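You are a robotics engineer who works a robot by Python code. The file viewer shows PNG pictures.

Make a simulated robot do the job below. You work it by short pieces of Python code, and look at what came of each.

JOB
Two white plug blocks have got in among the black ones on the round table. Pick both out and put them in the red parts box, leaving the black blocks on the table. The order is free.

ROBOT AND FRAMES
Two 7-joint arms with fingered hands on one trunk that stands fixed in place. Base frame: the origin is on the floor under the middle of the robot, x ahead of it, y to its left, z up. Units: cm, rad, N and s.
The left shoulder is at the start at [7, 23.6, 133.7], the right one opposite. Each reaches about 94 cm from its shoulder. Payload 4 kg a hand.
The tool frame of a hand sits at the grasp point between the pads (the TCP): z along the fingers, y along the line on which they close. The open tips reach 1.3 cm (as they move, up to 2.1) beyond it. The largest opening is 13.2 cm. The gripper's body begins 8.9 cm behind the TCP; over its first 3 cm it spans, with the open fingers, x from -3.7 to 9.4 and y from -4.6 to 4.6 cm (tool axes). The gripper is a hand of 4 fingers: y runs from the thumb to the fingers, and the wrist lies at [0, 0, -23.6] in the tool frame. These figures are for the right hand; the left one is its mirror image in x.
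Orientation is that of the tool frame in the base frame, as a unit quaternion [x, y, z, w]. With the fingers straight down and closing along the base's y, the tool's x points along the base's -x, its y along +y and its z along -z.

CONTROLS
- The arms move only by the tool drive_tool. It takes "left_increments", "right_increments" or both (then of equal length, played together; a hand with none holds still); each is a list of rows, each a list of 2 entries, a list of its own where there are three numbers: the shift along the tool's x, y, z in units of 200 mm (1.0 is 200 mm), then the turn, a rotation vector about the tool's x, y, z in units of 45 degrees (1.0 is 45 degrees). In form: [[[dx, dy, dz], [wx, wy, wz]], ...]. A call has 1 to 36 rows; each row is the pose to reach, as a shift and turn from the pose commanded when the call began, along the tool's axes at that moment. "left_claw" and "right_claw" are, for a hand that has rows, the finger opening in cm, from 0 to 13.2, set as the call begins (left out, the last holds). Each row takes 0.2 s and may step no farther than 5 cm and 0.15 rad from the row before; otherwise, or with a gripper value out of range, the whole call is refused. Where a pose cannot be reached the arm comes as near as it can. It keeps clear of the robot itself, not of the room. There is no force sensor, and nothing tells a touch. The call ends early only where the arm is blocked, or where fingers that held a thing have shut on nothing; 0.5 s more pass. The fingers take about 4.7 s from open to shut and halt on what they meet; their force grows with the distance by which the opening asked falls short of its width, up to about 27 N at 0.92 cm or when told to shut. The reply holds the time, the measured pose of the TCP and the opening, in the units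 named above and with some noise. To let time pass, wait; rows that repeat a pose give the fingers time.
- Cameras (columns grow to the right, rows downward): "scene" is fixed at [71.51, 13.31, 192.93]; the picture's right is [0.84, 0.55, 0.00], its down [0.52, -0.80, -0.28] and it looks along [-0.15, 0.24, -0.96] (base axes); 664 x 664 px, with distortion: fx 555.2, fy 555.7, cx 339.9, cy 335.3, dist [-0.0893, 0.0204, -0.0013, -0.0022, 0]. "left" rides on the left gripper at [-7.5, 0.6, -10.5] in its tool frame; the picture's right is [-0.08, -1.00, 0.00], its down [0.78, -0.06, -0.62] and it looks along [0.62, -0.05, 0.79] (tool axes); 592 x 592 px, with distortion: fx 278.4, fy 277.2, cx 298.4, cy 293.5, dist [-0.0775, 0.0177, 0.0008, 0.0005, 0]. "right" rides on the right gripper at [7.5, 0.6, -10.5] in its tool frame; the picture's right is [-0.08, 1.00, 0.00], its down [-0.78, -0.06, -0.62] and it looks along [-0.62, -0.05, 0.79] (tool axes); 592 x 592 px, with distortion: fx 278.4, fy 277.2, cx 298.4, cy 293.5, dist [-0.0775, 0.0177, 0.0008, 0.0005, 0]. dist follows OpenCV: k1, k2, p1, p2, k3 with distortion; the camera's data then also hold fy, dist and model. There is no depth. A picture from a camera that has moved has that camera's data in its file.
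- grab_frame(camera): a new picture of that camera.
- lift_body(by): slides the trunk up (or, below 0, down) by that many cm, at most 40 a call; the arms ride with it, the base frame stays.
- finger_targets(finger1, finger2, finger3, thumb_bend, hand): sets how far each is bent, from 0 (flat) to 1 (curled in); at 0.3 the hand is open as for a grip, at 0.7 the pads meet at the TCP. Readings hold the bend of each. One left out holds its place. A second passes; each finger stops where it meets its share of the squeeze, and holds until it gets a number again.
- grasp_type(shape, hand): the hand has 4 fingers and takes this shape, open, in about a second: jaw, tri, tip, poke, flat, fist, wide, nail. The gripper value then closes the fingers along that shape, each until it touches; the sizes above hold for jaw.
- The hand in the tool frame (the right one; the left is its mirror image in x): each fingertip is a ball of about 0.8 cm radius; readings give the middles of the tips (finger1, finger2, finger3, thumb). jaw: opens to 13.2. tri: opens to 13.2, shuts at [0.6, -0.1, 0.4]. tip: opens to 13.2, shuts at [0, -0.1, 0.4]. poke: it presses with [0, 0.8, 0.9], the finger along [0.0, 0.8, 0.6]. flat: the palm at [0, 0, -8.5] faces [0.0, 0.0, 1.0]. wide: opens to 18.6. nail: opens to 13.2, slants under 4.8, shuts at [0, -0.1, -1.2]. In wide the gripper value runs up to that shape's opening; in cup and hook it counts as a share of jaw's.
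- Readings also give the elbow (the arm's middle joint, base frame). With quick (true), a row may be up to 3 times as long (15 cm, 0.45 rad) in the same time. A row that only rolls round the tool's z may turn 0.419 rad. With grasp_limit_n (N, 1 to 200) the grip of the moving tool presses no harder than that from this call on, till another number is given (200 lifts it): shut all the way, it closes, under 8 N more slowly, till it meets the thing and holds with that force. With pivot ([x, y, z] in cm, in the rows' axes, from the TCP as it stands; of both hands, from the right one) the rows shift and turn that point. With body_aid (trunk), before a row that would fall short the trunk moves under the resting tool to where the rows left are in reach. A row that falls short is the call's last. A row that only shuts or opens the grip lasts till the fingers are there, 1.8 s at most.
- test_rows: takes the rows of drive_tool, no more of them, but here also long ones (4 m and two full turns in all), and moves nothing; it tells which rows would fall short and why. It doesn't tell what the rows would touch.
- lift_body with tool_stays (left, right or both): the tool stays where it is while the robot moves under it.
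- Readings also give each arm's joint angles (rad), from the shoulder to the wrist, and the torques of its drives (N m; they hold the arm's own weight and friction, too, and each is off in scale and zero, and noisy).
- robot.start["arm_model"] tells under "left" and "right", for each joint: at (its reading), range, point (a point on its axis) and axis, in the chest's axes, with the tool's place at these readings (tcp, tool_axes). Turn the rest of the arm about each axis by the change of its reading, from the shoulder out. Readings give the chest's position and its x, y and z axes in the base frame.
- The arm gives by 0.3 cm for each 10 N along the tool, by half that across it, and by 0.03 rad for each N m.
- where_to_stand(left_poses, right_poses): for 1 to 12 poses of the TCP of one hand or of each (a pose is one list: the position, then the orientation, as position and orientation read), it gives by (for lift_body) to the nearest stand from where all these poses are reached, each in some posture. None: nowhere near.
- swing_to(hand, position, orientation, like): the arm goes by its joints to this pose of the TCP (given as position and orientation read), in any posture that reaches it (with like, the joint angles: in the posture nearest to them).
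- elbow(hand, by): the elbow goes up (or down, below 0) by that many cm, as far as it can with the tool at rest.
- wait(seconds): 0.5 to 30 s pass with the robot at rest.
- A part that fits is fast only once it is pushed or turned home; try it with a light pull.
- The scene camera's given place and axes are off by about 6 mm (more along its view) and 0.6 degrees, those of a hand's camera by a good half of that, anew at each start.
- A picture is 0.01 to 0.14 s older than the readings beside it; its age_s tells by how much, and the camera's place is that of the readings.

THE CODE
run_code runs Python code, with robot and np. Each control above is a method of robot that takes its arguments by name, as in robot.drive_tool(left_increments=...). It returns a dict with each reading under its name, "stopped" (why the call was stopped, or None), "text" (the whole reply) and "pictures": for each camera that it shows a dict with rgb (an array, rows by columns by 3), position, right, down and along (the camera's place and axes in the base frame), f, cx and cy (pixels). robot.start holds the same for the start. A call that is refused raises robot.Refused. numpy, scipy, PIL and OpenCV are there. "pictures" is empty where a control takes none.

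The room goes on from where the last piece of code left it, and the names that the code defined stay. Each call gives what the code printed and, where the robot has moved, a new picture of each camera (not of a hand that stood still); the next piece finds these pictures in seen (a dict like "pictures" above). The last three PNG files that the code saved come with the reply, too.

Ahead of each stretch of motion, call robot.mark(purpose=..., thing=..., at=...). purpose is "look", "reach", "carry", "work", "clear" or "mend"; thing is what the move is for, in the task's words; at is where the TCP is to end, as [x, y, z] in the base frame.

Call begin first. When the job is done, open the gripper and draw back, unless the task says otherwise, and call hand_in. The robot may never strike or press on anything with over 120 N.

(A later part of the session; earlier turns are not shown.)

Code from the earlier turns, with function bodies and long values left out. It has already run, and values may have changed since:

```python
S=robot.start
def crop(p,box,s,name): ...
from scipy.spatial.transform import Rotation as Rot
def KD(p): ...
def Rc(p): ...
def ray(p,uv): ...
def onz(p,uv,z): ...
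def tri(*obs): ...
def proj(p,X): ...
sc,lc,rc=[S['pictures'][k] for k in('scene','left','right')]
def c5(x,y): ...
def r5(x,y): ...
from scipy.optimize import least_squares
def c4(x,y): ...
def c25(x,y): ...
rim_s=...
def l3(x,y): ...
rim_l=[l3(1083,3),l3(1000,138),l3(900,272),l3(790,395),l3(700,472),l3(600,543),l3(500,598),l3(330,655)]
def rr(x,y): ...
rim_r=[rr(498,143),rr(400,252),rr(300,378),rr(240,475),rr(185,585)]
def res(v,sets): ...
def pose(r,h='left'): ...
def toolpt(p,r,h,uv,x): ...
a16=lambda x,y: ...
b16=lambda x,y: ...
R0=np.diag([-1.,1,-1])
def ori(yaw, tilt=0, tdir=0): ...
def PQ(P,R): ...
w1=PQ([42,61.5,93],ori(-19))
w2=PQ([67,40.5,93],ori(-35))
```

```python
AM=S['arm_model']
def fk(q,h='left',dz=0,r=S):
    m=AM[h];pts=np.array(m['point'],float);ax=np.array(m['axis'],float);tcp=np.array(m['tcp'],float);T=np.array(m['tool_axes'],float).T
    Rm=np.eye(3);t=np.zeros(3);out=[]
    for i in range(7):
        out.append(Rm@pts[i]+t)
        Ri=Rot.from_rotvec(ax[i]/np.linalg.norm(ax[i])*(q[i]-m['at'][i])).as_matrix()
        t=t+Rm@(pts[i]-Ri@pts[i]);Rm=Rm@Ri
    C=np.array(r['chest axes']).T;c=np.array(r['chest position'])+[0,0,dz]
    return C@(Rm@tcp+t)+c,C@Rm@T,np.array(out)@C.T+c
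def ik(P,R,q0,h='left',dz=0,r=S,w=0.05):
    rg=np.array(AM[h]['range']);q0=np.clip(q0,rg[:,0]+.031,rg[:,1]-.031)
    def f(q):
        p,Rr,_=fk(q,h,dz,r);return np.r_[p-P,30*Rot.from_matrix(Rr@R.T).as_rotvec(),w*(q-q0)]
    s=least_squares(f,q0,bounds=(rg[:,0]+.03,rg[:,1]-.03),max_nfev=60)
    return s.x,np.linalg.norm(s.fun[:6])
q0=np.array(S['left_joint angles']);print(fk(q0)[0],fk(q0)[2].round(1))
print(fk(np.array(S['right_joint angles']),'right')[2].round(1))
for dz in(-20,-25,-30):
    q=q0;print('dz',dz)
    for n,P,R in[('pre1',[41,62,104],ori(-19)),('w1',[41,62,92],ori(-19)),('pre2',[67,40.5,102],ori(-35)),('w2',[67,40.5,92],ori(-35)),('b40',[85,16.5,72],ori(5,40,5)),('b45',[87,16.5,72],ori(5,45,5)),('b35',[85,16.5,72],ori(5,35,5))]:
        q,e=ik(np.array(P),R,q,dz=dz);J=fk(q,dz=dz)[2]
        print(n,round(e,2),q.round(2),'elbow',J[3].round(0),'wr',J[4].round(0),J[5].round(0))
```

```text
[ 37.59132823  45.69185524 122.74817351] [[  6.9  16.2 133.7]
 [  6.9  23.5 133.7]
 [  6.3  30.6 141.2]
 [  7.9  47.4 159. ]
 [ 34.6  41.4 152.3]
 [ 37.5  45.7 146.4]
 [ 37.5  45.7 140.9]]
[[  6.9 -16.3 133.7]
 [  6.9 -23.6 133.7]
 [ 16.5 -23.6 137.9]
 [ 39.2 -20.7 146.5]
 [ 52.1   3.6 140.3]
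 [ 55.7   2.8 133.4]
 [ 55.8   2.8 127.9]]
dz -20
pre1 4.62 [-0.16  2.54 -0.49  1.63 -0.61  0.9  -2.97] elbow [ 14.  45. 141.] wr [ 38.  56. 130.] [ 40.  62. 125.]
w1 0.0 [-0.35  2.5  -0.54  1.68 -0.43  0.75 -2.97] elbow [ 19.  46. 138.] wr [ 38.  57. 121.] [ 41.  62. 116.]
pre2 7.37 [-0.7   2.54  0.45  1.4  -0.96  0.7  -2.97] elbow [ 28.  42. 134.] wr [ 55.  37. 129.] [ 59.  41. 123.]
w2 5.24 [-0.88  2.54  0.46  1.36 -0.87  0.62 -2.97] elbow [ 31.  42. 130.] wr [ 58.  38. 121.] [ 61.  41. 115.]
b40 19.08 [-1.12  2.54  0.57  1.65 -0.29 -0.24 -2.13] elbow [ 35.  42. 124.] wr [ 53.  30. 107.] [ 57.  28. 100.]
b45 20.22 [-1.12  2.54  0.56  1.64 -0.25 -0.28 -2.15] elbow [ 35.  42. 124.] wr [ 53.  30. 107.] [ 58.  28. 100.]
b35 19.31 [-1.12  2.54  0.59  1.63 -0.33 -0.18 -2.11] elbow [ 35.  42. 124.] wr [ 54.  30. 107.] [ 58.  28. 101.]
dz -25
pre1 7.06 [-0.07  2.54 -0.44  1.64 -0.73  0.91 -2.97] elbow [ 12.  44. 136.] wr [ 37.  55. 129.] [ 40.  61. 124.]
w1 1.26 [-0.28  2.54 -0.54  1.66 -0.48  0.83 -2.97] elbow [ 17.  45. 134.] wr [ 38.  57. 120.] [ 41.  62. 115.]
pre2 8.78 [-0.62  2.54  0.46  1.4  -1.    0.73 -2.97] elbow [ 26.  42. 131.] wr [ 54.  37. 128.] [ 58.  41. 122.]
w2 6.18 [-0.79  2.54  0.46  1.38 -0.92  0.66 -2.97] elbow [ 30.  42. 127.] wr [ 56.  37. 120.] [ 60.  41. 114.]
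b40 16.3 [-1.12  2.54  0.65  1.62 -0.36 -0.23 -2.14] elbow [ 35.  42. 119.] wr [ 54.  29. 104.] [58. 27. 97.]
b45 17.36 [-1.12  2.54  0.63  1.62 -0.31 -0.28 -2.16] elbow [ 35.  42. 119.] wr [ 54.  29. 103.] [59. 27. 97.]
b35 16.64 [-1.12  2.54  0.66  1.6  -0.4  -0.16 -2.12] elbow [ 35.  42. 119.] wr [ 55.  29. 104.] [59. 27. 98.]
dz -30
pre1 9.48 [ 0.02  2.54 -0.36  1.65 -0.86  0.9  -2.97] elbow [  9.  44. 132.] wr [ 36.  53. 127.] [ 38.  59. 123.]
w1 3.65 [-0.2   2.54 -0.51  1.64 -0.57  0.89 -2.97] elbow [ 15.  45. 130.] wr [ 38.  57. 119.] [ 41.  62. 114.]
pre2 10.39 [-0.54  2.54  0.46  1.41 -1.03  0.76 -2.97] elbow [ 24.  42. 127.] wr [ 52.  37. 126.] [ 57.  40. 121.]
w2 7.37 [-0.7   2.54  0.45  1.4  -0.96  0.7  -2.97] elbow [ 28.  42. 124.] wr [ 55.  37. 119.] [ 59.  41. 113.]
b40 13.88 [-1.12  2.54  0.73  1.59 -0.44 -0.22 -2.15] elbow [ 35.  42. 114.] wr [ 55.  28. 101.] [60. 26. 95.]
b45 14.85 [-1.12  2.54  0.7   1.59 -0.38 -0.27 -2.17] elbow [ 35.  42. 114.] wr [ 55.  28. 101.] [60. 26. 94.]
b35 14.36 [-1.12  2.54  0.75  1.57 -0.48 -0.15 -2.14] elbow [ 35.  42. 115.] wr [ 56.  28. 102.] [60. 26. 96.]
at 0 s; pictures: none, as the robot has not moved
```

```python
rg=np.array(AM['left']['range'])
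def margin(q): return float(np.min(np.minimum(q-rg[:,0],rg[:,1]-q)))
rng=np.random.default_rng(0)
def sols(P,R,dz,n=40):
    out=[]
    for i in range(n):
        q,e=ik(np.array(P,float),R,rng.uniform(rg[:,0],rg[:,1]),dz=dz,w=0.01)
        if e<0.05: out.append(q)
    return sorted(out,key=lambda q:fk(q,dz=dz)[2][3][2])
for n,P,R,dz in[('pre1',[41,62,104],ori(-19),-20),('pre1',[41,62,108],ori(-19),0),('b45',[86,16.5,72],ori(5,45,5),-22)]:
    print(n,dz)
    for q in sols(P,R,dz): print(q.round(2),round(margin(q),2),fk(q,dz=dz)[2][3].round(0))
```

```text
pre1 -20
[-0.18  2.25 -0.03  1.42 -1.44  0.7   2.75] 0.03 [ 14.  51. 135.]
[-0.18  2.25 -0.03  1.42 -1.44  0.7   2.75] 0.03 [ 14.  51. 135.]
[ 2.25  0.21  1.67  1.42  1.44  0.7  -1.97] 0.03 [ 33.  34. 135.]
[ 2.25  0.21  1.67  1.42  1.44  0.7  -1.97] 0.03 [ 33.  34. 135.]
[-0.17  2.28 -0.08  1.43 -1.39  0.73  2.78] 0.08 [ 14.  50. 135.]
[-0.17  2.31 -0.12  1.44 -1.34  0.76  2.8 ] 0.13 [ 14.  49. 136.]
[ 2.33  0.2   1.75  1.45  1.31  0.78 -2.03] 0.16 [ 32.  34. 136.]
[-0.17  2.42 -0.28  1.5  -1.11  0.87  2.91] 0.09 [ 14.  47. 138.]
[-0.18  2.48 -0.34  1.52 -0.99  0.91  2.97] 0.03 [ 15.  46. 139.]
[ 2.54  0.23  1.99  1.55  0.85  0.95 -2.26] 0.43 [ 27.  34. 140.]
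[ 2.63  0.25  2.1   1.58  0.62  1.   -2.39] 0.34 [ 25.  35. 142.]
[ 2.88  0.44  2.5   1.61 -0.35  1.03 -2.95] 0.05 [ 17.  40. 143.]
[ 2.8   0.35  2.35  1.62  0.02  1.04 -2.73] 0.16 [ 20.  37. 143.]
pre1 0
[ 1.87  0.21  1.71  1.53  1.38  0.3  -2.07] 0.08 [ 39.  34. 143.]
[-0.29  1.9   0.09  1.53 -1.36  0.32  2.87] 0.11 [ 13.  56. 144.]
[-0.29  1.9   0.08  1.53 -1.35  0.32  2.87] 0.11 [ 13.  56. 144.]
[-0.29  1.91  0.07  1.54 -1.34  0.33  2.87] 0.12 [ 13.  56. 144.]
[-0.29  1.91  0.06  1.54 -1.34  0.34  2.88] 0.12 [ 13.  56. 144.]
[-0.27  1.97 -0.03  1.56 -1.25  0.39  2.91] 0.09 [ 14.  56. 146.]
[-0.28  2.06 -0.14  1.59 -1.11  0.47  2.97] 0.03 [ 14.  54. 148.]
[-0.28  2.06 -0.14  1.59 -1.11  0.47  2.97] 0.03 [ 14.  54. 148.]
[ 2.16  0.27  2.    1.62  0.94  0.54 -2.27] 0.53 [ 35.  35. 151.]
[-0.41  2.43 -0.51  1.68 -0.43  0.67 -2.97] 0.03 [ 20.  47. 156.]
[-0.43  2.46 -0.53  1.68 -0.38  0.68 -2.94] 0.06 [ 20.  47. 156.]
[-0.47  2.51 -0.58  1.69 -0.25  0.69 -2.88] 0.06 [ 21.  45. 157.]
[-0.47  2.52 -0.59  1.69 -0.24  0.69 -2.87] 0.05 [ 22.  45. 157.]
[-0.49  2.54 -0.61  1.69 -0.19  0.69 -2.85] 0.03 [ 22.  45. 157.]
[-0.49  2.54 -0.61  1.69 -0.19  0.69 -2.85] 0.03 [ 22.  45. 157.]
[-0.49  2.54 -0.61  1.69 -0.19  0.69 -2.85] 0.03 [ 22.  45. 157.]
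[-0.49  2.54 -0.61  1.69 -0.19  0.69 -2.85] 0.03 [ 22.  45. 157.]
[-0.49  2.54 -0.61  1.69 -0.19  0.69 -2.85] 0.03 [ 22.  45. 157.]
b45 -22
[ 0.8  -0.05 -0.24  0.83  0.16 -0.87  1.75] 0.35 [34. 21. 90.]
[ 0.8  -0.14 -0.08  0.81  0.3  -0.83  1.5 ] 0.26 [34. 18. 90.]
[ 0.81 -0.16 -0.04  0.81  0.33 -0.81  1.43] 0.24 [34. 18. 90.]
[ 0.81 -0.17 -0.03  0.81  0.33 -0.81  1.42] 0.23 [34. 18. 90.]
[ 0.81 -0.19  0.02  0.8   0.37 -0.79  1.35] 0.21 [34. 17. 90.]
[ 0.85  0.09 -0.5   0.84 -0.09 -0.88  2.2 ] 0.49 [35. 25. 91.]
[ 0.85  0.09 -0.51  0.84 -0.1  -0.88  2.21] 0.49 [35. 25. 91.]
[ 0.87  0.12 -0.57  0.83 -0.15 -0.87  2.3 ] 0.52 [35. 26. 91.]
[ 0.84 -0.26  0.18  0.78  0.45 -0.73  1.15] 0.14 [34. 15. 91.]
[ 0.85 -0.28  0.23  0.78  0.47 -0.71  1.09] 0.12 [34. 15. 92.]
[ 0.85 -0.29  0.23  0.77  0.47 -0.7   1.08] 0.12 [34. 14. 92.]
[ 0.9   0.14 -0.64  0.83 -0.2  -0.86  2.41] 0.55 [36. 27. 92.]
[ 0.86 -0.3   0.28  0.77  0.49 -0.68  1.04] 0.1 [34. 14. 92.]
[ 0.92 -0.37  0.49  0.75  0.54 -0.59  0.82] 0.03 [35. 12. 94.]
[ 1.06  0.24 -1.03  0.78 -0.45 -0.73  2.93] 0.07 [38. 29. 96.]
[ 1.22  0.25 -1.4   0.75 -0.55 -0.57 -2.97] 0.03 [ 39.  29. 100.]
[ 1.22  0.25 -1.4   0.75 -0.55 -0.57 -2.97] 0.03 [ 39.  29. 100.]
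[ 1.27  0.25 -1.54  0.74 -0.57 -0.51 -2.84] 0.16 [ 40.  29. 102.]
[ 1.31  0.24 -1.66  0.74 -0.58 -0.45 -2.74] 0.26 [ 40.  29. 103.]
[ 1.38  0.21 -1.83  0.74 -0.58 -0.37 -2.58] 0.42 [ 41.  28. 104.]
[ 1.39  0.21 -1.87  0.74 -0.57 -0.36 -2.55] 0.45 [ 41.  28. 104.]
[ 1.48  0.15 -2.16  0.75 -0.54 -0.23 -2.3 ] 0.4 [ 41.  26. 107.]
[ 1.52  0.11 -2.33  0.77 -0.5  -0.17 -2.15] 0.24 [ 42.  25. 108.]
[ 1.57 -0.37  2.53  0.83  0.15  0.05 -0.83] 0.03 [ 40.  13. 109.]
[ 1.57 -0.37  2.53  0.83  0.15  0.05 -0.83] 0.03 [ 40.  13. 109.]
at 0 s; pictures: none, as the robot has not moved
```

```python
import time
def rodr(a,t):
    K=np.array([[0,-a[2],a[1]],[a[2],0,-a[0]],[-a[1],a[0],0]]);return np.eye(3)+np.sin(t)*K+(1-np.cos(t))*K@K
_M={h:(np.array(AM[h]['point'],float),np.array(AM[h]['axis'],float)/np.linalg.norm(AM[h]['axis'],axis=1)[:,None],np.array(AM[h]['tcp'],float),np.array(AM[h]['tool_axes'],float).T,np.array(AM[h]['at'])) for h in AM}
def fk(q,h='left',dz=0,r=S):
    pts,ax,tcp,T,at=_M[h];Rm=np.eye(3);t=np.zeros(3);out=[]
    for i in range(7):
        out.append(Rm@pts[i]+t);Ri=rodr(ax[i],q[i]-at[i]);t=t+Rm@(pts[i]-Ri@pts[i]);Rm=Rm@Ri
    C=np.array(r['chest axes']).T;c=np.array(r['chest position'])+[0,0,dz]
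    return C@(Rm@tcp+t)+c,C@Rm@T,np.array(out)@C.T+c
def show(n,P,R,dz,N=40):
    print('==',n,P,dz);last=[]
    for q in sols(P,R,dz,N):
        if q[2]>0.9: continue
        if any(np.abs(q-l).max()<0.2 for l in last): continue
        last.append(q);print('  ',q.round(2),round(margin(q),2),fk(q,dz=dz)[2][3].round(0))
t=time.time()
for dz in(0,-10,-20,-28):
    show('w1',[41,62,92],ori(-19),dz)
for dz in(-10,-20,-28):
    show('w2',[67,40.5,92],ori(-35),dz)
print(time.time()-t)
for dz in(-20,-24,-28,-32,-40):
  o=[]
  for tl in(30,35,40,45,50,55):
    xm=None
    for x in np.arange(80,95,.5):
        q,e=ik(np.array([x,16.5,73]),ori(5,tl,0),np.array([1.4,.15,-2,.7,-.5,-.2,-2.4]),dz=dz,w=.005)
        if e<.05: xm=(float(x),round(float(q[3]),2))
        else: break
    o.append(xm)
  print(dz,o)
```

```text
== w1 [41, 62, 92] 0
   [ 0.7   1.4  -0.87  1.36 -1.39 -0.09  2.71] 0.08 [ 14.  57. 129.]
   [ 0.89  1.42 -1.1   1.37 -1.35 -0.05  2.73] 0.12 [ 14.  57. 130.]
   [ 1.95  1.4  -2.38  1.43 -1.14  0.12  2.84] 0.16 [ 15.  57. 135.]
   [-0.86  1.88  0.22  1.48 -0.92  0.26  2.97] 0.03 [ 17.  56. 139.]
   [-0.83  2.22 -0.27  1.55 -0.37  0.44 -2.97] 0.03 [ 24.  52. 145.]
   [-1.03  2.54 -0.61  1.56  0.28  0.45 -2.58] 0.03 [ 32.  45. 146.]
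   [-0.89  2.34 -0.39  1.56 -0.14  0.46 -2.84] 0.17 [ 27.  49. 146.]
== w1 [41, 62, 92] -10
   [-0.73  1.71  0.59  1.48 -1.44  0.12  2.81] 0.03 [ 13.  58. 127.]
   [-0.58  1.75  0.37  1.5  -1.37  0.17  2.84] 0.09 [ 13.  57. 128.]
   [-0.41  1.96 -0.06  1.57 -1.07  0.36  2.97] 0.03 [ 15.  56. 134.]
   [-0.59  2.43 -0.52  1.67 -0.24  0.59 -2.88] 0.13 [ 23.  47. 143.]
   [-0.68  2.54 -0.63  1.67  0.01  0.6  -2.74] 0.03 [ 26.  45. 144.]
== w1 [41, 62, 92] -20
   [-0.24  1.94  0.1   1.51 -1.44  0.37  2.84] 0.03 [ 13.  56. 125.]
   [-0.22  2.14 -0.17  1.58 -1.13  0.55  2.96] 0.04 [ 14.  53. 131.]
   [-0.35  2.5  -0.54  1.68 -0.43  0.75 -2.97] 0.03 [ 19.  46. 138.]
== w1 [41, 62, 92] -28
   [-0.18  2.14  0.01  1.47 -1.44  0.58  2.8 ] 0.03 [ 13.  53. 124.]
   [-0.17  2.31 -0.21  1.53 -1.16  0.74  2.92] 0.08 [ 14.  50. 128.]
== w2 [67, 40.5, 92] -10
   [ 1.67  0.51 -1.95  0.66 -1.44  0.31  2.68] 0.03 [ 39.  38. 126.]
   [ 1.83  0.49 -2.4   0.87 -1.15  0.62  2.95] 0.06 [ 38.  38. 130.]
== w2 [67, 40.5, 92] -20
   [ 1.93  0.45 -2.32  0.72 -1.44  0.65  2.72] 0.03 [ 38.  36. 123.]
   [ 2.02  0.43 -2.54  0.86 -1.24  0.79  2.89] 0.03 [ 37.  36. 125.]
== w2 [67, 40.5, 92] -28
13.731418132781982
-20 [(85.0, 0.28), (86.5, 0.27), (88.0, 0.24), (89.5, 0.19), (90.5, 0.18), (91.0, 0.3)]
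-24 [(86.0, 0.29), (87.5, 0.28), (89.0, 0.26), (90.5, 0.24), (91.5, 0.27), (92.5, 0.25)]
-28 [(86.5, 0.3), (88.5, 0.27), (90.0, 0.26), (91.5, 0.24), (92.5, 0.22), (93.5, 0.31)]
-32 [(87.0, 0.3), (89.0, 0.28), (90.5, 0.27), (92.0, 0.26), (93.5, 0.24), (94.5, 0.21)]
-40 [(87.0, 0.34), (89.0, 0.31), (91.0, 0.28), (93.0, 0.21), (94.5, 0.25), (94.5, 0.48)]
at 0 s; pictures: none, as the robot has not moved
```

```python
qa,e=ik(np.array([41,62,106.]),ori(-19),np.array([-.5,2.4,-.5,1.65,-.3,.6,-2.9]));print(qa.round(2),e)
for Pb,seed in(([86,16.5,100.],[1.5,.15,-2.1,.7,-.5,-.2,-2.4]),([82,18,100.],[1.4,.2,-1.7,.9,-.6,-.4,-2.7])):
    qb,e=ik(np.array(Pb),ori(5,40,0),np.array(seed));print(qb.round(2),e)
    for s in np.linspace(0,1,11):
        p,R,J=fk(qa+(qb-qa)*s);print(round(s,1),p.round(0),R[:,2].round(2),'elb',J[3].round(0))
def path(P0,Ra,way,n,ease=True):
    # smooth path through way=[(P,R),...]; n samples, eased at both ends
    from scipy.interpolate import PchipInterpolator
    Ps=np.array([P0]+[w[0] for w in way],float);Rs=Rot.from_matrix([Ra]+[w[1] for w in way])
    rv=(Rs[0].inv()*Rs).as_rotvec()
    d=np.hypot(np.linalg.norm(np.diff(Ps,axis=0),axis=1),20*np.linalg.norm(np.diff(rv,axis=0),axis=1))+1e-6
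    u=np.r_[0,np.cumsum(d)]/d.sum();t=np.arange(1,n+1)/n
    s=(0.25*t+0.75*(1-np.cos(np.pi*t))/2) if ease else t
    return list(zip(PchipInterpolator(u,Ps)(s),(Rs[0]*Rot.from_rotvec(PchipInterpolator(u,rv)(s))).as_matrix()))
def rows(P0,Ra,pth):
    return [[(Ra.T@(P-P0)/20).tolist(),(Rot.from_matrix(Ra.T@R).as_rotvec()/(np.pi/4)).tolist()] for P,R in pth]
cmd=list(pose(S))
pth=path(*cmd,[([40.8,62.5,105],ori(-19))],12)
print(robot.test_rows(left_increments=rows(*cmd,pth+[(np.array([40.8,62.5,91]),ori(-19))]))['text'])
```

```text
[-0.48  2.45 -0.53  1.68 -0.33  0.65 -2.92] 7.677380975860511e-06
[ 1.58  0.21 -2.05  0.8  -0.68 -0.11 -2.35] 3.288809094039315e-05
0.0 [ 41.  62. 106.] [-0. -0. -1.] elb [ 21.  47. 155.]
0.1 [ 38.  69. 104.] [ 0.15 -0.   -0.99] elb [ 15.  52. 152.]
0.2 [35. 72. 98.] [ 0.25 -0.03 -0.97] elb [ 10.  56. 146.]
0.3 [35. 71. 90.] [ 0.3  -0.07 -0.95] elb [  8.  58. 138.]
0.4 [38. 66. 82.] [ 0.33 -0.14 -0.94] elb [  9.  58. 131.]
0.5 [44. 58. 76.] [ 0.33 -0.21 -0.92] elb [ 14.  57. 125.]
0.6 [51. 49. 73.] [ 0.32 -0.25 -0.91] elb [ 20.  53. 121.]
0.7 [60. 39. 74.] [ 0.33 -0.25 -0.91] elb [ 27.  48. 120.]
0.8 [69. 31. 79.] [ 0.38 -0.2  -0.9 ] elb [ 34.  42. 122.]
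0.9 [78. 23. 87.] [ 0.48 -0.11 -0.87] elb [ 39.  35. 126.]
1.0 [ 86.  16. 100.] [ 0.64  0.   -0.77] elb [ 41.  28. 132.]
[ 1.45  0.43 -1.65  1.07 -0.8  -0.43 -2.56] 6.66848461793627e-05
0.0 [ 41.  62. 106.] [-0. -0. -1.] elb [ 21.  47. 155.]
0.1 [ 39.  68. 105.] [ 0.16  0.02 -0.99] elb [ 15.  52. 152.]
0.2 [ 38.  71. 100.] [ 0.26  0.02 -0.96] elb [ 11.  55. 147.]
0.3 [38. 71. 94.] [ 0.33  0.   -0.94] elb [  8.  58. 141.]
0.4 [41. 67. 88.] [ 0.37 -0.03 -0.93] elb [  9.  58. 134.]
0.5 [46. 61. 83.] [ 0.39 -0.08 -0.92] elb [ 12.  58. 128.]
0.6 [53. 53. 80.] [ 0.41 -0.12 -0.91] elb [ 17.  55. 123.]
0.7 [61. 44. 80.] [ 0.43 -0.14 -0.89] elb [ 23.  52. 121.]
0.8 [69. 35. 84.] [ 0.46 -0.12 -0.88] elb [ 30.  47. 122.]
0.9 [76. 26. 91.] [ 0.53 -0.07 -0.84] elb [ 35.  41. 124.]
1.0 [ 82.  18. 100.] [ 0.64  0.   -0.77] elb [ 40.  35. 129.]
every row is in reach
left fingertips at the last pose, as now bent (base frame): [[45.3, 68.6, 90.7], [43.1, 69.4, 90.7], [40.9, 70.1, 90.7], [38.2, 55.2, 90.8]]
at 0 s; pictures: scene
```

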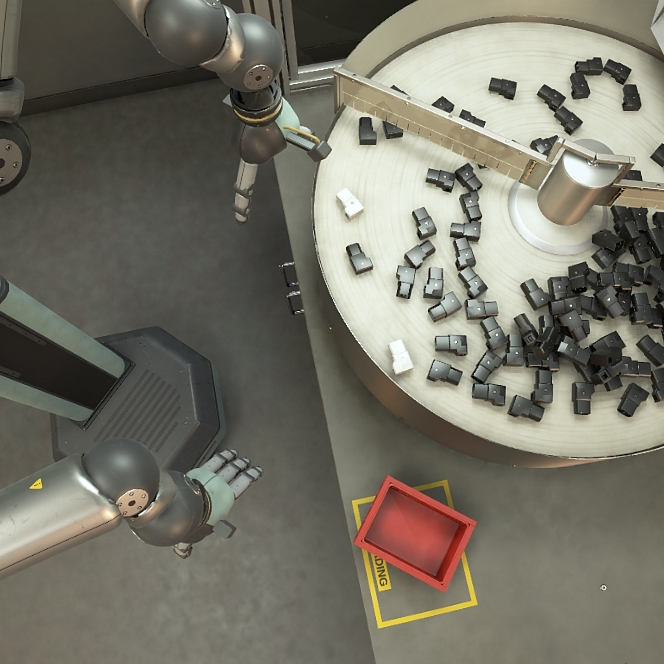

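```python
A=np.array
def T(way,c=None):
    c=c or cmd
    r=robot.test_rows(left_increments=rows(*c,[(A(p,float),R) for p,R in way]));return r
base=[([40.8,62.5,105],ori(-19)),([40.8,62.5,92],ori(-19)),([41,62,101],ori(-19))]
r=T(base+[([60,42,104],ori(-5,20,0)),([76,26,102],ori(5,35,0)),([84,18,97],ori(5,40,0))]);print(r.keys());print(r['text'])
print(T(base+[([52,60,103],ori(0,30,0)),([62,45,103],ori(10,40,0)),([76,26,102],ori(5,40,0)),([84,18,97],ori(5,40,0))])['text'])
print(T(base+[([50,54,103],ori(10,30,-40)),([62,42,103],ori(10,40,-20)),([76,26,102],ori(5,40,0)),([84,18,97],ori(5,40,0))])['text'])
```

```text
dict_keys(['stopped', 'text', 'left hand would fall short', 'left fingertips at the last pose, as now bent (base frame)', 'pictures'])
left hand would fall short: row 5, 6 (row 5: joint 1, 2 at its end (1 is at the shoulder); short by 3.5 cm and 0.052 rad; another posture of the arm reaches the last pose; with body_aid the robot looks for a place from which the rows are in reach)
left fingertips at the last pose, as now bent (base frame): [[85.3, 25.3, 97.8], [83.6, 25.1, 96.3], [81.8, 24.9, 94.9], [84.5, 10.2, 97.2]]
left hand would fall short: row 6, 7 (row 6: joint 1, 2 at its end (1 is at the shoulder); short by 2.4 cm and 0.017 rad; another posture of the arm reaches the last pose; with body_aid the robot looks for a place from which the rows are in reach)
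left fingertips at the last pose, as now bent (base frame): [[85.3, 25.3, 97.8], [83.6, 25.1, 96.3], [81.8, 24.9, 94.9], [84.5, 10.2, 97.2]]
left hand would fall short: row 6, 7 (row 6: joint 1, 2 at its end (1 is at the shoulder); short by 2.0 cm and 0.035 rad; another posture of the arm reaches the last pose; with body_aid the robot looks for a place from which the rows are in reach)
left fingertips at the last pose, as now bent (base frame): [[85.3, 25.3, 97.8], [83.6, 25.1, 96.3], [81.8, 24.9, 94.9], [84.5, 10.2, 97.2]]
at 0 s; pictures: scene
```

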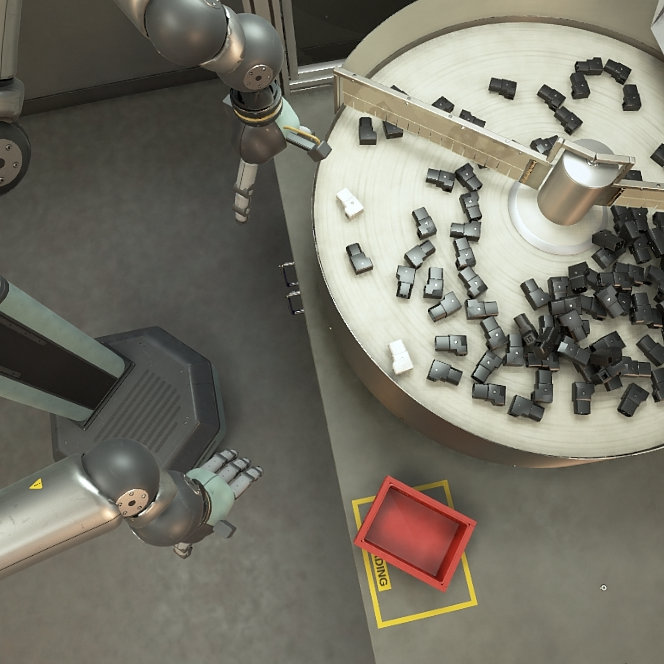

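```python
print('fence bottom outer',onz(lc,l3(170,668),92).round(1),onz(sc,c25(108,262),92).round(1),'inner',onz(sc,c25(595,478),92).round(1))
print('post top',tri((sc,c25(88,172)),(lc,l3(55,795))),'post bottom',tri((sc,c25(92,283)),(lc,l3(240,674))))
for z in(104,106,108): print(onz(sc,c25(88,172),z).round(1),onz(sc,c25(620,405),z).round(1))
q=np.array([1.2,1.35,-1.4,1.37,-1.3,0,-1.95])
for z in(90,92,94,96,98,100,102):
    q,e=ik(A([41,62.3,z]),ori(71),q);print(z,q.round(2),round(e,2))
for Pe,Re in(([41,62,102],ori(71,10,10)),([41,61,103],ori(71,15,10)),([41,61,102],ori(71,0,10))):
  for seed in([1.0,1.35,-1.2,1.37,-1.3,0,-1.95],[1.7,1.35,-2.0,1.37,-1.2,0,-1.95]):
    qb,e=ik(A(Pe,float),Re,A(seed));print(Pe,qb.round(2),round(e,2))
    print('   ',[tuple(int(v) for v in fk(q0+(qb-q0)*s)[0].round(0)) for s in np.linspace(0,1,11)])
```

```text
fence bottom outer [25.2 84.3 92. ] [27. 83. 92.] inner [72.8 87.4 92. ]
post top (array([ 25.95,  80.51, 104.69]), [0.56, 0.56]) post bottom (array([27.08, 78.71, 94.19]), [0.87, 0.87])
[ 26.1  81.2 104. ] [ 71.4  85.3 104. ]
[ 27.2  79.7 106. ] [ 71.4  83.7 106. ]
[ 28.2  78.2 108. ] [ 71.4  82.1 108. ]
90 [ 1.13  1.42 -1.45  1.35 -1.25  0.   -1.97] 0.0
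92 [ 1.16  1.43 -1.43  1.38 -1.3  -0.   -1.97] 0.0
94 [ 1.19  1.45 -1.41  1.4  -1.36 -0.01 -1.96] 0.0
96 [ 1.23  1.46 -1.38  1.41 -1.41 -0.01 -1.96] 0.0
98 [ 1.55  1.47 -1.69  1.43 -1.44  0.02 -1.94] 0.0
100 [ 2.06  1.46 -2.2   1.45 -1.44  0.07 -1.92] 0.0
102 [ 2.39  1.43 -2.54  1.47 -1.44  0.12 -1.91] 0.04
[41, 62, 102] [ 1.07  1.65 -1.14  1.66 -1.33 -0.   -1.88] 0.0
    [(38, 46, 123), (38, 49, 122), (38, 53, 121), (37, 56, 120), (37, 58, 118), (37, 60, 115), (37, 61, 112), (38, 62, 109), (39, 62, 107), (40, 62, 104), (41, 62, 102)]
[41, 62, 102] [ 1.83  1.64 -1.83  1.65 -1.4  -0.05 -1.91] 0.0
    [(38, 46, 123), (37, 51, 123), (36, 55, 122), (34, 59, 119), (34, 61, 116), (34, 62, 113), (34, 62, 109), (36, 62, 106), (37, 62, 104), (39, 62, 102), (41, 62, 102)]
[41, 61, 103] [ 1.09  1.74 -1.18  1.79 -1.22 -0.01 -1.83] 0.0
    [(38, 46, 123), (38, 49, 122), (37, 52, 121), (37, 55, 120), (37, 57, 118), (37, 59, 115), (37, 60, 113), (38, 61, 110), (39, 61, 108), (40, 61, 105), (41, 61, 103)]
[41, 61, 103] [ 1.83  1.72 -1.8   1.76 -1.35 -0.09 -1.87] 0.0
    [(38, 46, 123), (37, 51, 123), (35, 55, 122), (34, 58, 120), (34, 60, 117), (34, 61, 114), (34, 62, 111), (35, 62, 108), (37, 61, 105), (39, 61, 104), (41, 61, 103)]
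[41, 61, 102] [-0.43  1.85  0.12  1.57 -1.24  0.25 -1.79] 0.0
    [(38, 46, 123), (39, 47, 121), (41, 48, 120), (42, 49, 118), (43, 50, 116), (43, 52, 114), (44, 54, 112), (44, 55, 110), (43, 57, 107), (42, 59, 105), (41, 61, 102)]
[41, 61, 102] [ 2.4   1.43 -2.54  1.52 -1.44  0.11 -1.86] 0.16
    [(38, 46, 123), (36, 52, 122), (34, 56, 120), (33, 58, 116), (32, 58, 111), (33, 57, 106), (35, 56, 103), (37, 55, 100), (39, 55, 99), (40, 57, 100), (41, 61, 102)]
at 0 s; pictures: none, as the robot has not moved
```

```python
BOX=dict(c=A([87.85,16.3]),a=np.radians(5.4),hi=A([8.75,6.1]),ho=A([10.2,7.55]),top=76.25,floor=69.2)
def hand_balls(w):
    t=w/2+.8;B=[]
    for x,s in((-2.3,1),(0,1),(2.3,1),(0,-1)):
        ch=A([[x,s*t,1.2,.85],[x,s*(.62*t+1.8),-2.0,1.1],[x,s*(.3*t+3.0),-5.1,1.25],[x,s*3.2,-9.5,1.4]])
        for a,b in zip(ch[:-1],ch[1:]): B+=[a+(b-a)*u for u in np.linspace(0,1,4)]
    for z in(-10,-12,-14,-17):
        B+=[[x,y,z,2] for x in(-2,2) for y in(-2.6,2.6)]
    B+=[[-8,.6,-11.2,2],[-5.5,.6,-11.5,1.2]]
    return A(B)
def boxclear(X,r,b=BOX):
    c,s=np.cos(b['a']),np.sin(b['a']);L=np.abs((X[:,:2]-b['c'])@A([[c,-s],[s,c]]))
    din=np.min(b['hi']-L,axis=1);dout=np.linalg.norm(np.maximum(L-b['ho'],0),axis=1)
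    dh=np.maximum(np.maximum(din,dout),0);dv=np.maximum(X[:,2]-b['top'],0)
    return (np.hypot(dh,dv)-r).min(),(X[:,2]-r-b['floor']).min()
blk=A([[x,y,z,0] for x in(-1.8,1.8) for y in(-2.9,2.9) for z in(.3,2.3)])
HB=np.vstack([hand_balls(7.2),hand_balls(5.8),blk])
for yaw in(5,20,35,50,70,95):
  for tl,td in((35,-5),(40,-5),(45,-5),(40,5)):
    R=ori(yaw,tl,td);Y=HB[:,:3]@R.T;z=BOX['floor']+.5-(Y[:,2]-HB[:,3]).min()
    o=[]
    for x in(85,86,87,88,89,90):
        cl,y=max((boxclear(Y+[x,y,z],HB[:,3])[0],y) for y in np.arange(14,19,.25))
        q,e=ik(A([x,y,z]),R,A([1.4,.15,-2,.7,-.5,-.2,-2.4+np.radians(yaw)]),dz=-28,w=.005)
        o.append(f"{x},{y:.1f}: {cl:.1f} q4={q[3]:.2f}{'!' if e>.05 else ''}")
    print(yaw,tl,td,'z %.1f'%z,'blkgap %.1f'%((Y[-8:,2]+z).min()-BOX['floor']),' | '.join(o))
```

```text
5 35 -5 z 73.3 blkgap 0.9 85,16.5: -0.4 q4=0.75 | 86,15.8: 0.3 q4=0.63 | 87,16.0: 0.3 q4=0.48 | 88,16.0: 0.4 q4=0.30 | 89,16.0: 0.3 q4=0.22! | 90,16.2: 0.3 q4=0.21!
5 40 -5 z 73.4 blkgap 1.0 85,17.0: -0.9 q4=0.91 | 86,16.2: -0.1 q4=0.82 | 87,15.8: 0.3 q4=0.73 | 88,16.0: 0.4 q4=0.62 | 89,16.0: 0.3 q4=0.46 | 90,16.2: 0.3 q4=0.27
5 45 -5 z 73.5 blkgap 1.1 85,17.2: -1.3 q4=1.03 | 86,16.5: -0.4 q4=0.96 | 87,16.2: -0.1 q4=0.88 | 88,16.0: 0.3 q4=0.79 | 89,16.0: 0.3 q4=0.69 | 90,16.0: 0.2 q4=0.57
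5 40 5 z 72.9 blkgap 0.8 85,17.5: -1.0 q4=0.87 | 86,16.8: -0.3 q4=0.77 | 87,16.2: 0.3 q4=0.66 | 88,16.2: 0.4 q4=0.53 | 89,16.5: 0.4 q4=0.32 | 90,16.5: 0.5 q4=0.21!
20 35 -5 z 73.8 blkgap 1.1 85,16.5: -0.8 q4=0.75 | 86,16.0: -0.3 q4=0.63 | 87,15.8: 0.2 q4=0.47 | 88,15.8: 0.3 q4=0.28 | 89,15.8: 0.2 q4=0.22! | 90,16.0: 0.2 q4=0.21!
20 40 -5 z 74.0 blkgap 1.2 85,16.8: -0.9 q4=0.91 | 86,16.5: -0.7 q4=0.83 | 87,15.8: 0.1 q4=0.73 | 88,15.8: 0.3 q4=0.62 | 89,15.8: 0.3 q4=0.46 | 90,16.0: 0.2 q4=0.28
20 45 -5 z 74.2 blkgap 1.3 85,18.8: -1.3 q4=1.05 | 86,16.8: -1.1 q4=0.96 | 87,16.0: -0.3 q4=0.88 | 88,15.8: 0.2 q4=0.80 | 89,15.8: 0.3 q4=0.70 | 90,15.8: 0.2 q4=0.58
20 40 5 z 73.6 blkgap 1.1 85,17.0: -1.1 q4=0.87 | 86,17.0: -0.9 q4=0.78 | 87,16.2: -0.0 q4=0.67 | 88,16.0: 0.3 q4=0.53 | 89,16.0: 0.2 q4=0.29 | 90,16.2: 0.3 q4=0.21!
35 35 -5 z 74.2 blkgap 1.2 85,18.8: -1.2 q4=0.78 | 86,16.2: -0.6 q4=0.63 | 87,15.8: -0.0 q4=0.47 | 88,15.5: 0.5 q4=0.28 | 89,15.5: 0.5 q4=0.22! | 90,15.8: 0.4 q4=0.22!
35 40 -5 z 74.4 blkgap 1.4 85,18.8: -1.2 q4=0.93 | 86,16.5: -0.9 q4=0.83 | 87,16.2: -0.4 q4=0.73 | 88,15.5: 0.4 q4=0.61 | 89,15.5: 0.5 q4=0.47 | 90,15.5: 0.4 q4=0.27
35 45 -5 z 74.6 blkgap 1.5 85,14.8: -1.2 q4=1.02 | 86,18.8: -1.3 q4=0.98 | 87,16.5: -0.7 q4=0.89 | 88,15.8: 0.0 q4=0.80 | 89,15.5: 0.5 q4=0.70 | 90,15.5: 0.4 q4=0.58
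35 40 5 z 74.2 blkgap 1.3 85,18.8: -1.2 q4=0.89 | 86,16.8: -0.9 q4=0.78 | 87,16.5: -0.5 q4=0.68 | 88,15.8: 0.4 q4=0.53 | 89,15.8: 0.5 q4=0.28 | 90,15.8: 0.4 q4=0.21!
50 35 -5 z 74.4 blkgap 1.3 85,18.8: -1.2 q4=0.78 | 86,16.8: -1.0 q4=0.64 | 87,16.2: -0.2 q4=0.48 | 88,15.5: 0.5 q4=0.29 | 89,15.2: 1.0 q4=0.22! | 90,15.2: 0.9 q4=0.22!
50 40 -5 z 74.6 blkgap 1.5 85,18.8: -1.2 q4=0.93 | 86,16.8: -1.1 q4=0.83 | 87,16.5: -0.7 q4=0.74 | 88,15.8: 0.1 q4=0.62 | 89,15.2: 0.9 q4=0.46 | 90,15.2: 0.9 q4=0.27
50 45 -5 z 74.9 blkgap 1.6 85,18.8: -1.2 q4=1.05 | 86,18.5: -1.2 q4=0.98 | 87,16.8: -1.0 q4=0.90 | 88,16.0: -0.1 q4=0.80 | 89,15.5: 0.5 q4=0.70 | 90,15.2: 0.9 q4=0.58
50 40 5 z 74.5 blkgap 1.4 85,18.8: -1.2 q4=0.90 | 86,17.2: -1.1 q4=0.79 | 87,17.0: -0.7 q4=0.69 | 88,16.2: 0.1 q4=0.54 | 89,15.5: 0.9 q4=0.25 | 90,15.5: 1.0 q4=0.21!
70 35 -5 z 74.3 blkgap 1.4 85,18.8: -1.2 q4=0.78 | 86,17.8: -1.1 q4=0.65 | 87,17.0: -0.3 q4=0.48 | 88,16.2: 0.4 q4=0.30 | 89,15.5: 1.2 q4=0.22! | 90,15.2: 1.8 q4=0.22!
70 40 -5 z 74.6 blkgap 1.5 85,18.8: -1.2 q4=0.93 | 86,17.8: -1.2 q4=0.83 | 87,17.2: -0.7 q4=0.74 | 88,16.8: 0.0 q4=0.63 | 89,15.8: 0.9 q4=0.46 | 90,15.2: 1.7 q4=0.28
70 45 -5 z 74.8 blkgap 1.7 85,18.8: -1.2 q4=1.05 | 86,18.8: -1.2 q4=0.98 | 87,17.8: -1.1 q4=0.90 | 88,16.8: -0.2 q4=0.81 | 89,16.2: 0.5 q4=0.71 | 90,15.5: 1.2 q4=0.58
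70 40 5 z 74.7 blkgap 1.5 85,18.8: -1.2 q4=0.90 | 86,18.2: -1.2 q4=0.81 | 87,17.8: -0.7 q4=0.70 | 88,17.0: 0.1 q4=0.57 | 89,16.2: 0.9 q4=0.35 | 90,15.5: 1.7 q4=0.21!
95 35 -5 z 74.2 blkgap 1.3 85,18.8: -1.2 q4=0.78 | 86,18.8: -0.6 q4=0.68 | 87,18.0: 0.2 q4=0.50 | 88,17.2: 1.0 q4=0.29 | 89,16.5: 1.9 q4=0.26 | 90,15.5: 1.5 q4=0.22!
95 40 -5 z 74.5 blkgap 1.5 85,18.8: -1.2 q4=0.93 | 86,18.8: -0.8 q4=0.85 | 87,18.2: -0.2 q4=0.75 | 88,17.5: 0.7 q4=0.63 | 89,16.8: 1.5 q4=0.47 | 90,15.5: 1.7 q4=0.28
95 45 -5 z 74.7 blkgap 1.7 85,18.8: -1.2 q4=1.05 | 86,18.8: -1.2 q4=0.98 | 87,18.5: -0.5 q4=0.90 | 88,17.8: 0.4 q4=0.82 | 89,17.0: 1.0 q4=0.71 | 90,16.5: 1.8 q4=0.59
95 40 5 z 74.3 blkgap 1.5 85,18.8: -1.2 q4=0.89 | 86,18.8: -0.8 q4=0.81 | 87,18.8: -0.3 q4=0.71 | 88,18.0: 0.6 q4=0.58 | 89,17.2: 1.5 q4=0.37 | 90,15.8: 1.7 q4=0.21!
at 0 s; pictures: none, as the robot has not moved
```

```python
Pe=A([41,61.6,104.]);Re=ori(71,12,10)
qb,e=ik(Pe,Re,A([1.25,1.6,-1.3,1.65,-1.3,0,-1.9]));print(qb.round(2),e)
robot.mark(purpose='reach',thing='first white plug block',at=[41,61.8,95])
r1=robot.swing_to(hand='left',position=Pe.tolist(),orientation=Rot.from_matrix(Re).as_quat().tolist(),like=qb.tolist())
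print(r1['text']);cmd=[Pe,Re]
```

```text
[ 1.27  1.68 -1.27  1.71 -1.36 -0.01 -1.87] 1.6327876844199745e-05
time_s: 3.5
left_position: [41.02, 61.66, 104.09]
left_orientation: [-0.577, 0.81, -0.044, 0.093]
left_width: 13.17
left_shape: jaw
left_bend: [0.3, 0.3, 0.3, 0.3]
left_fingertips: [[-2.3, 7.37, 0.44], [0.03, 7.34, 0.52], [2.32, 7.37, 0.49], [-0.01, -7.61, 0.43]]
left_joint angles: [1.18, 1.698, -1.19, 1.735, -1.349, -0.002, -1.854]
left_joint torques: [7.63, 8.57, 9.22, -0.48, 0.33, -0.01, 0.06]
left_elbow: [6.34, 58.22, 135.48]
right_position: [56.18, 3.01, 109.58]
right_orientation: [0.0, 1.0, -0.002, 0.0]
right_width: 13.18
right_shape: jaw
right_bend: [0.3, 0.3, 0.3, 0.3]
right_fingertips: [[2.28, 7.4, 0.51], [-0.11, 7.4, 0.49], [-2.24, 7.41, 0.52], [0.05, -7.51, 0.39]]
right_joint angles: [1.986, 0.0, -1.993, 1.347, -1.251, 0.496, 1.337]
right_joint torques: [19.74, 1.9, 5.82, -5.16, 0.48, -0.07, 0.02]
right_elbow: [39.47, -20.84, 146.49]
trunk travel left (down, up): [-81.6, 12.4]
chest position: [0.38, 0.29, 133.67]
chest axes: [[1.0, 0.0, -0.0031], [0.0, 1.0, -0.0024], [0.0031, 0.0024, 1.0]]
at 4 s; pictures: scene, left
```

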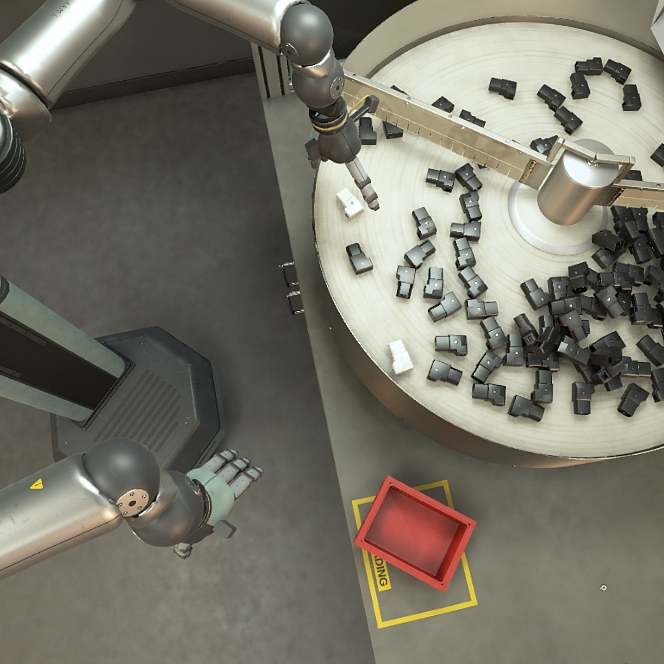

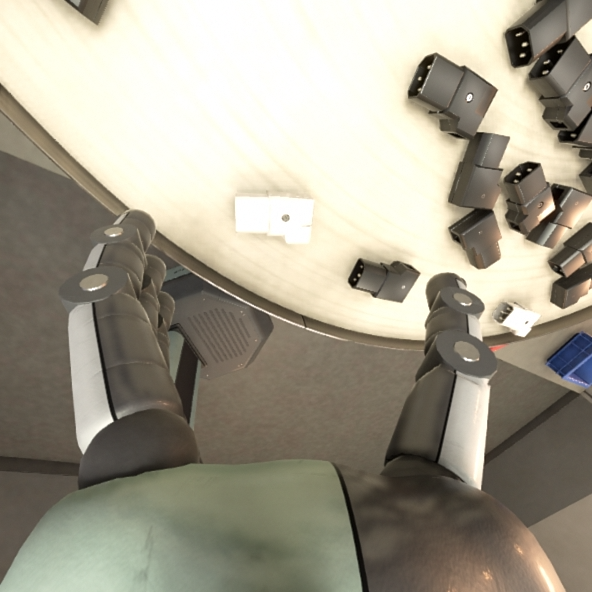

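```python
l1=seen['left'];s1=seen['scene']
crop(l1,(220,175,330,265),9,'a.png')
crop(l1,(330,230,560,370),5,'b.png')
crop(l1,(390,0,592,280),4,'c.png')
print(tri((l1,(286,217.5)),(lc,(100+262/4-.5,474/4-.5))),tri((l1,(286,217.5)),(sc,a16(438,372))))
print(tri((l1,(469,97)),(sc,c4(507,293))))
```

```text
(array([41.56, 61.69, 95.83]), [0.26, 0.26]) (array([42.31, 61.69, 95.09]), [0.49, 0.49])
(array([57.07, 66.04, 94.49]), [0.48, 0.48])
at 4 s; pictures: a.png, b.png, c.png
```

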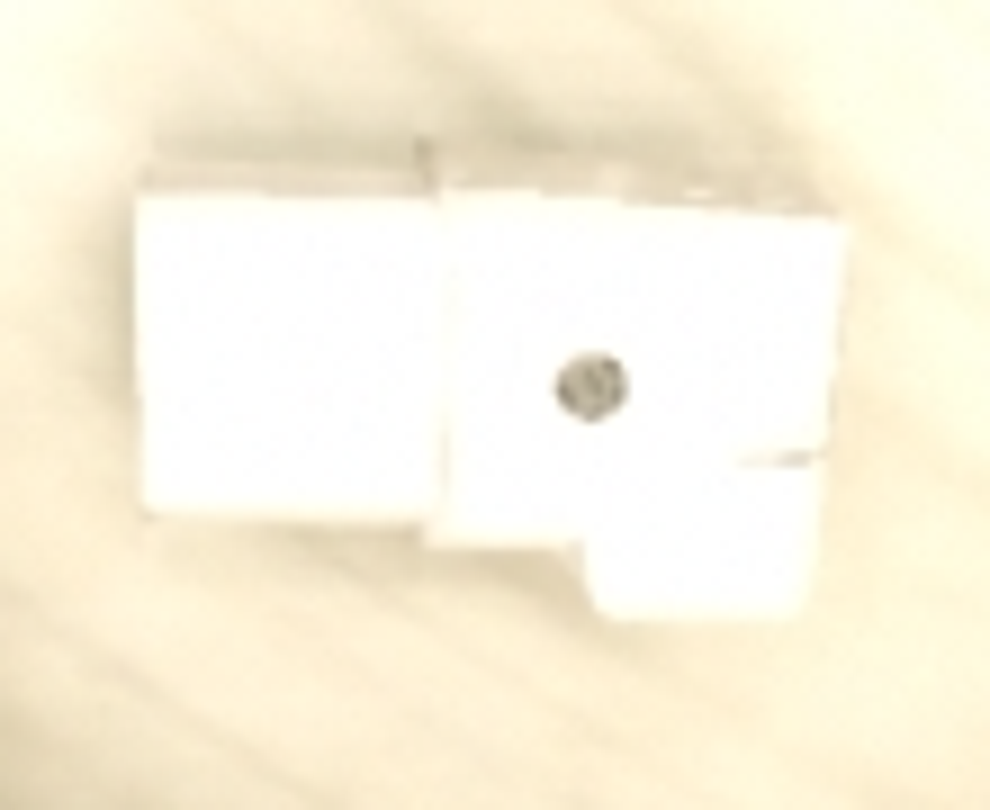

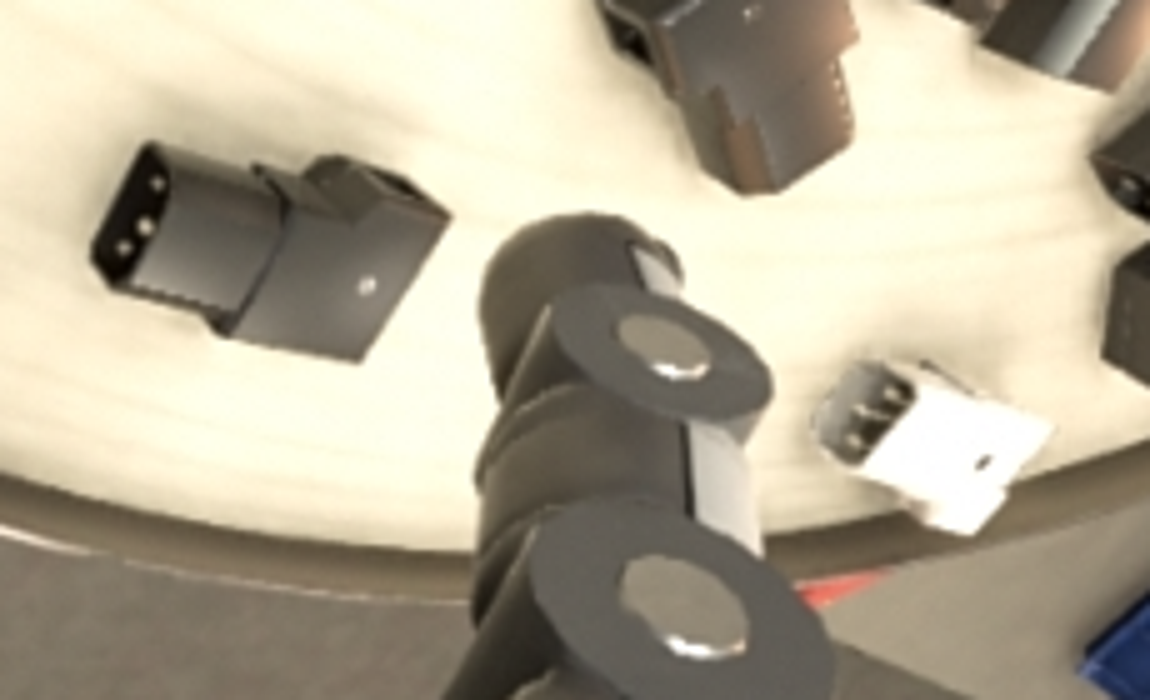

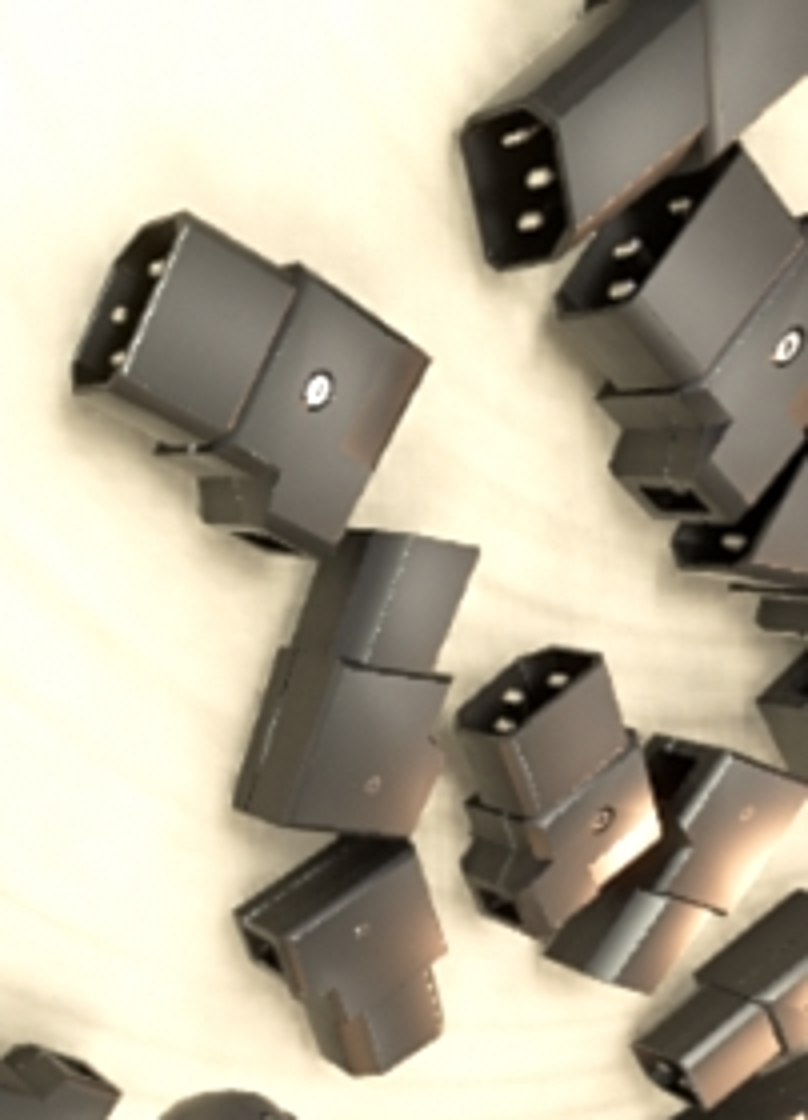

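```python
crop(l1,(100,195,180,275),10,'a.png');crop(l1,(410,255,490,335),10,'b.png');crop(s1,(350,175,400,225),14,'c.png')
P,R=pose(r1);F=P+A(r1['left_fingertips'])@R.T
print(proj(l1,F).round(1),proj(s1,F).round(1))
```

```text
[[124.6 219.4]
 [140.4 265.5]
 [151.4 303.2]
 [452.6 285.4]] [[330.9 146. ]
 [321.5 153.5]
 [311.9 160.4]
 [370.3 200.1]]
at 4 s; pictures: a.png, b.png, c.png
```

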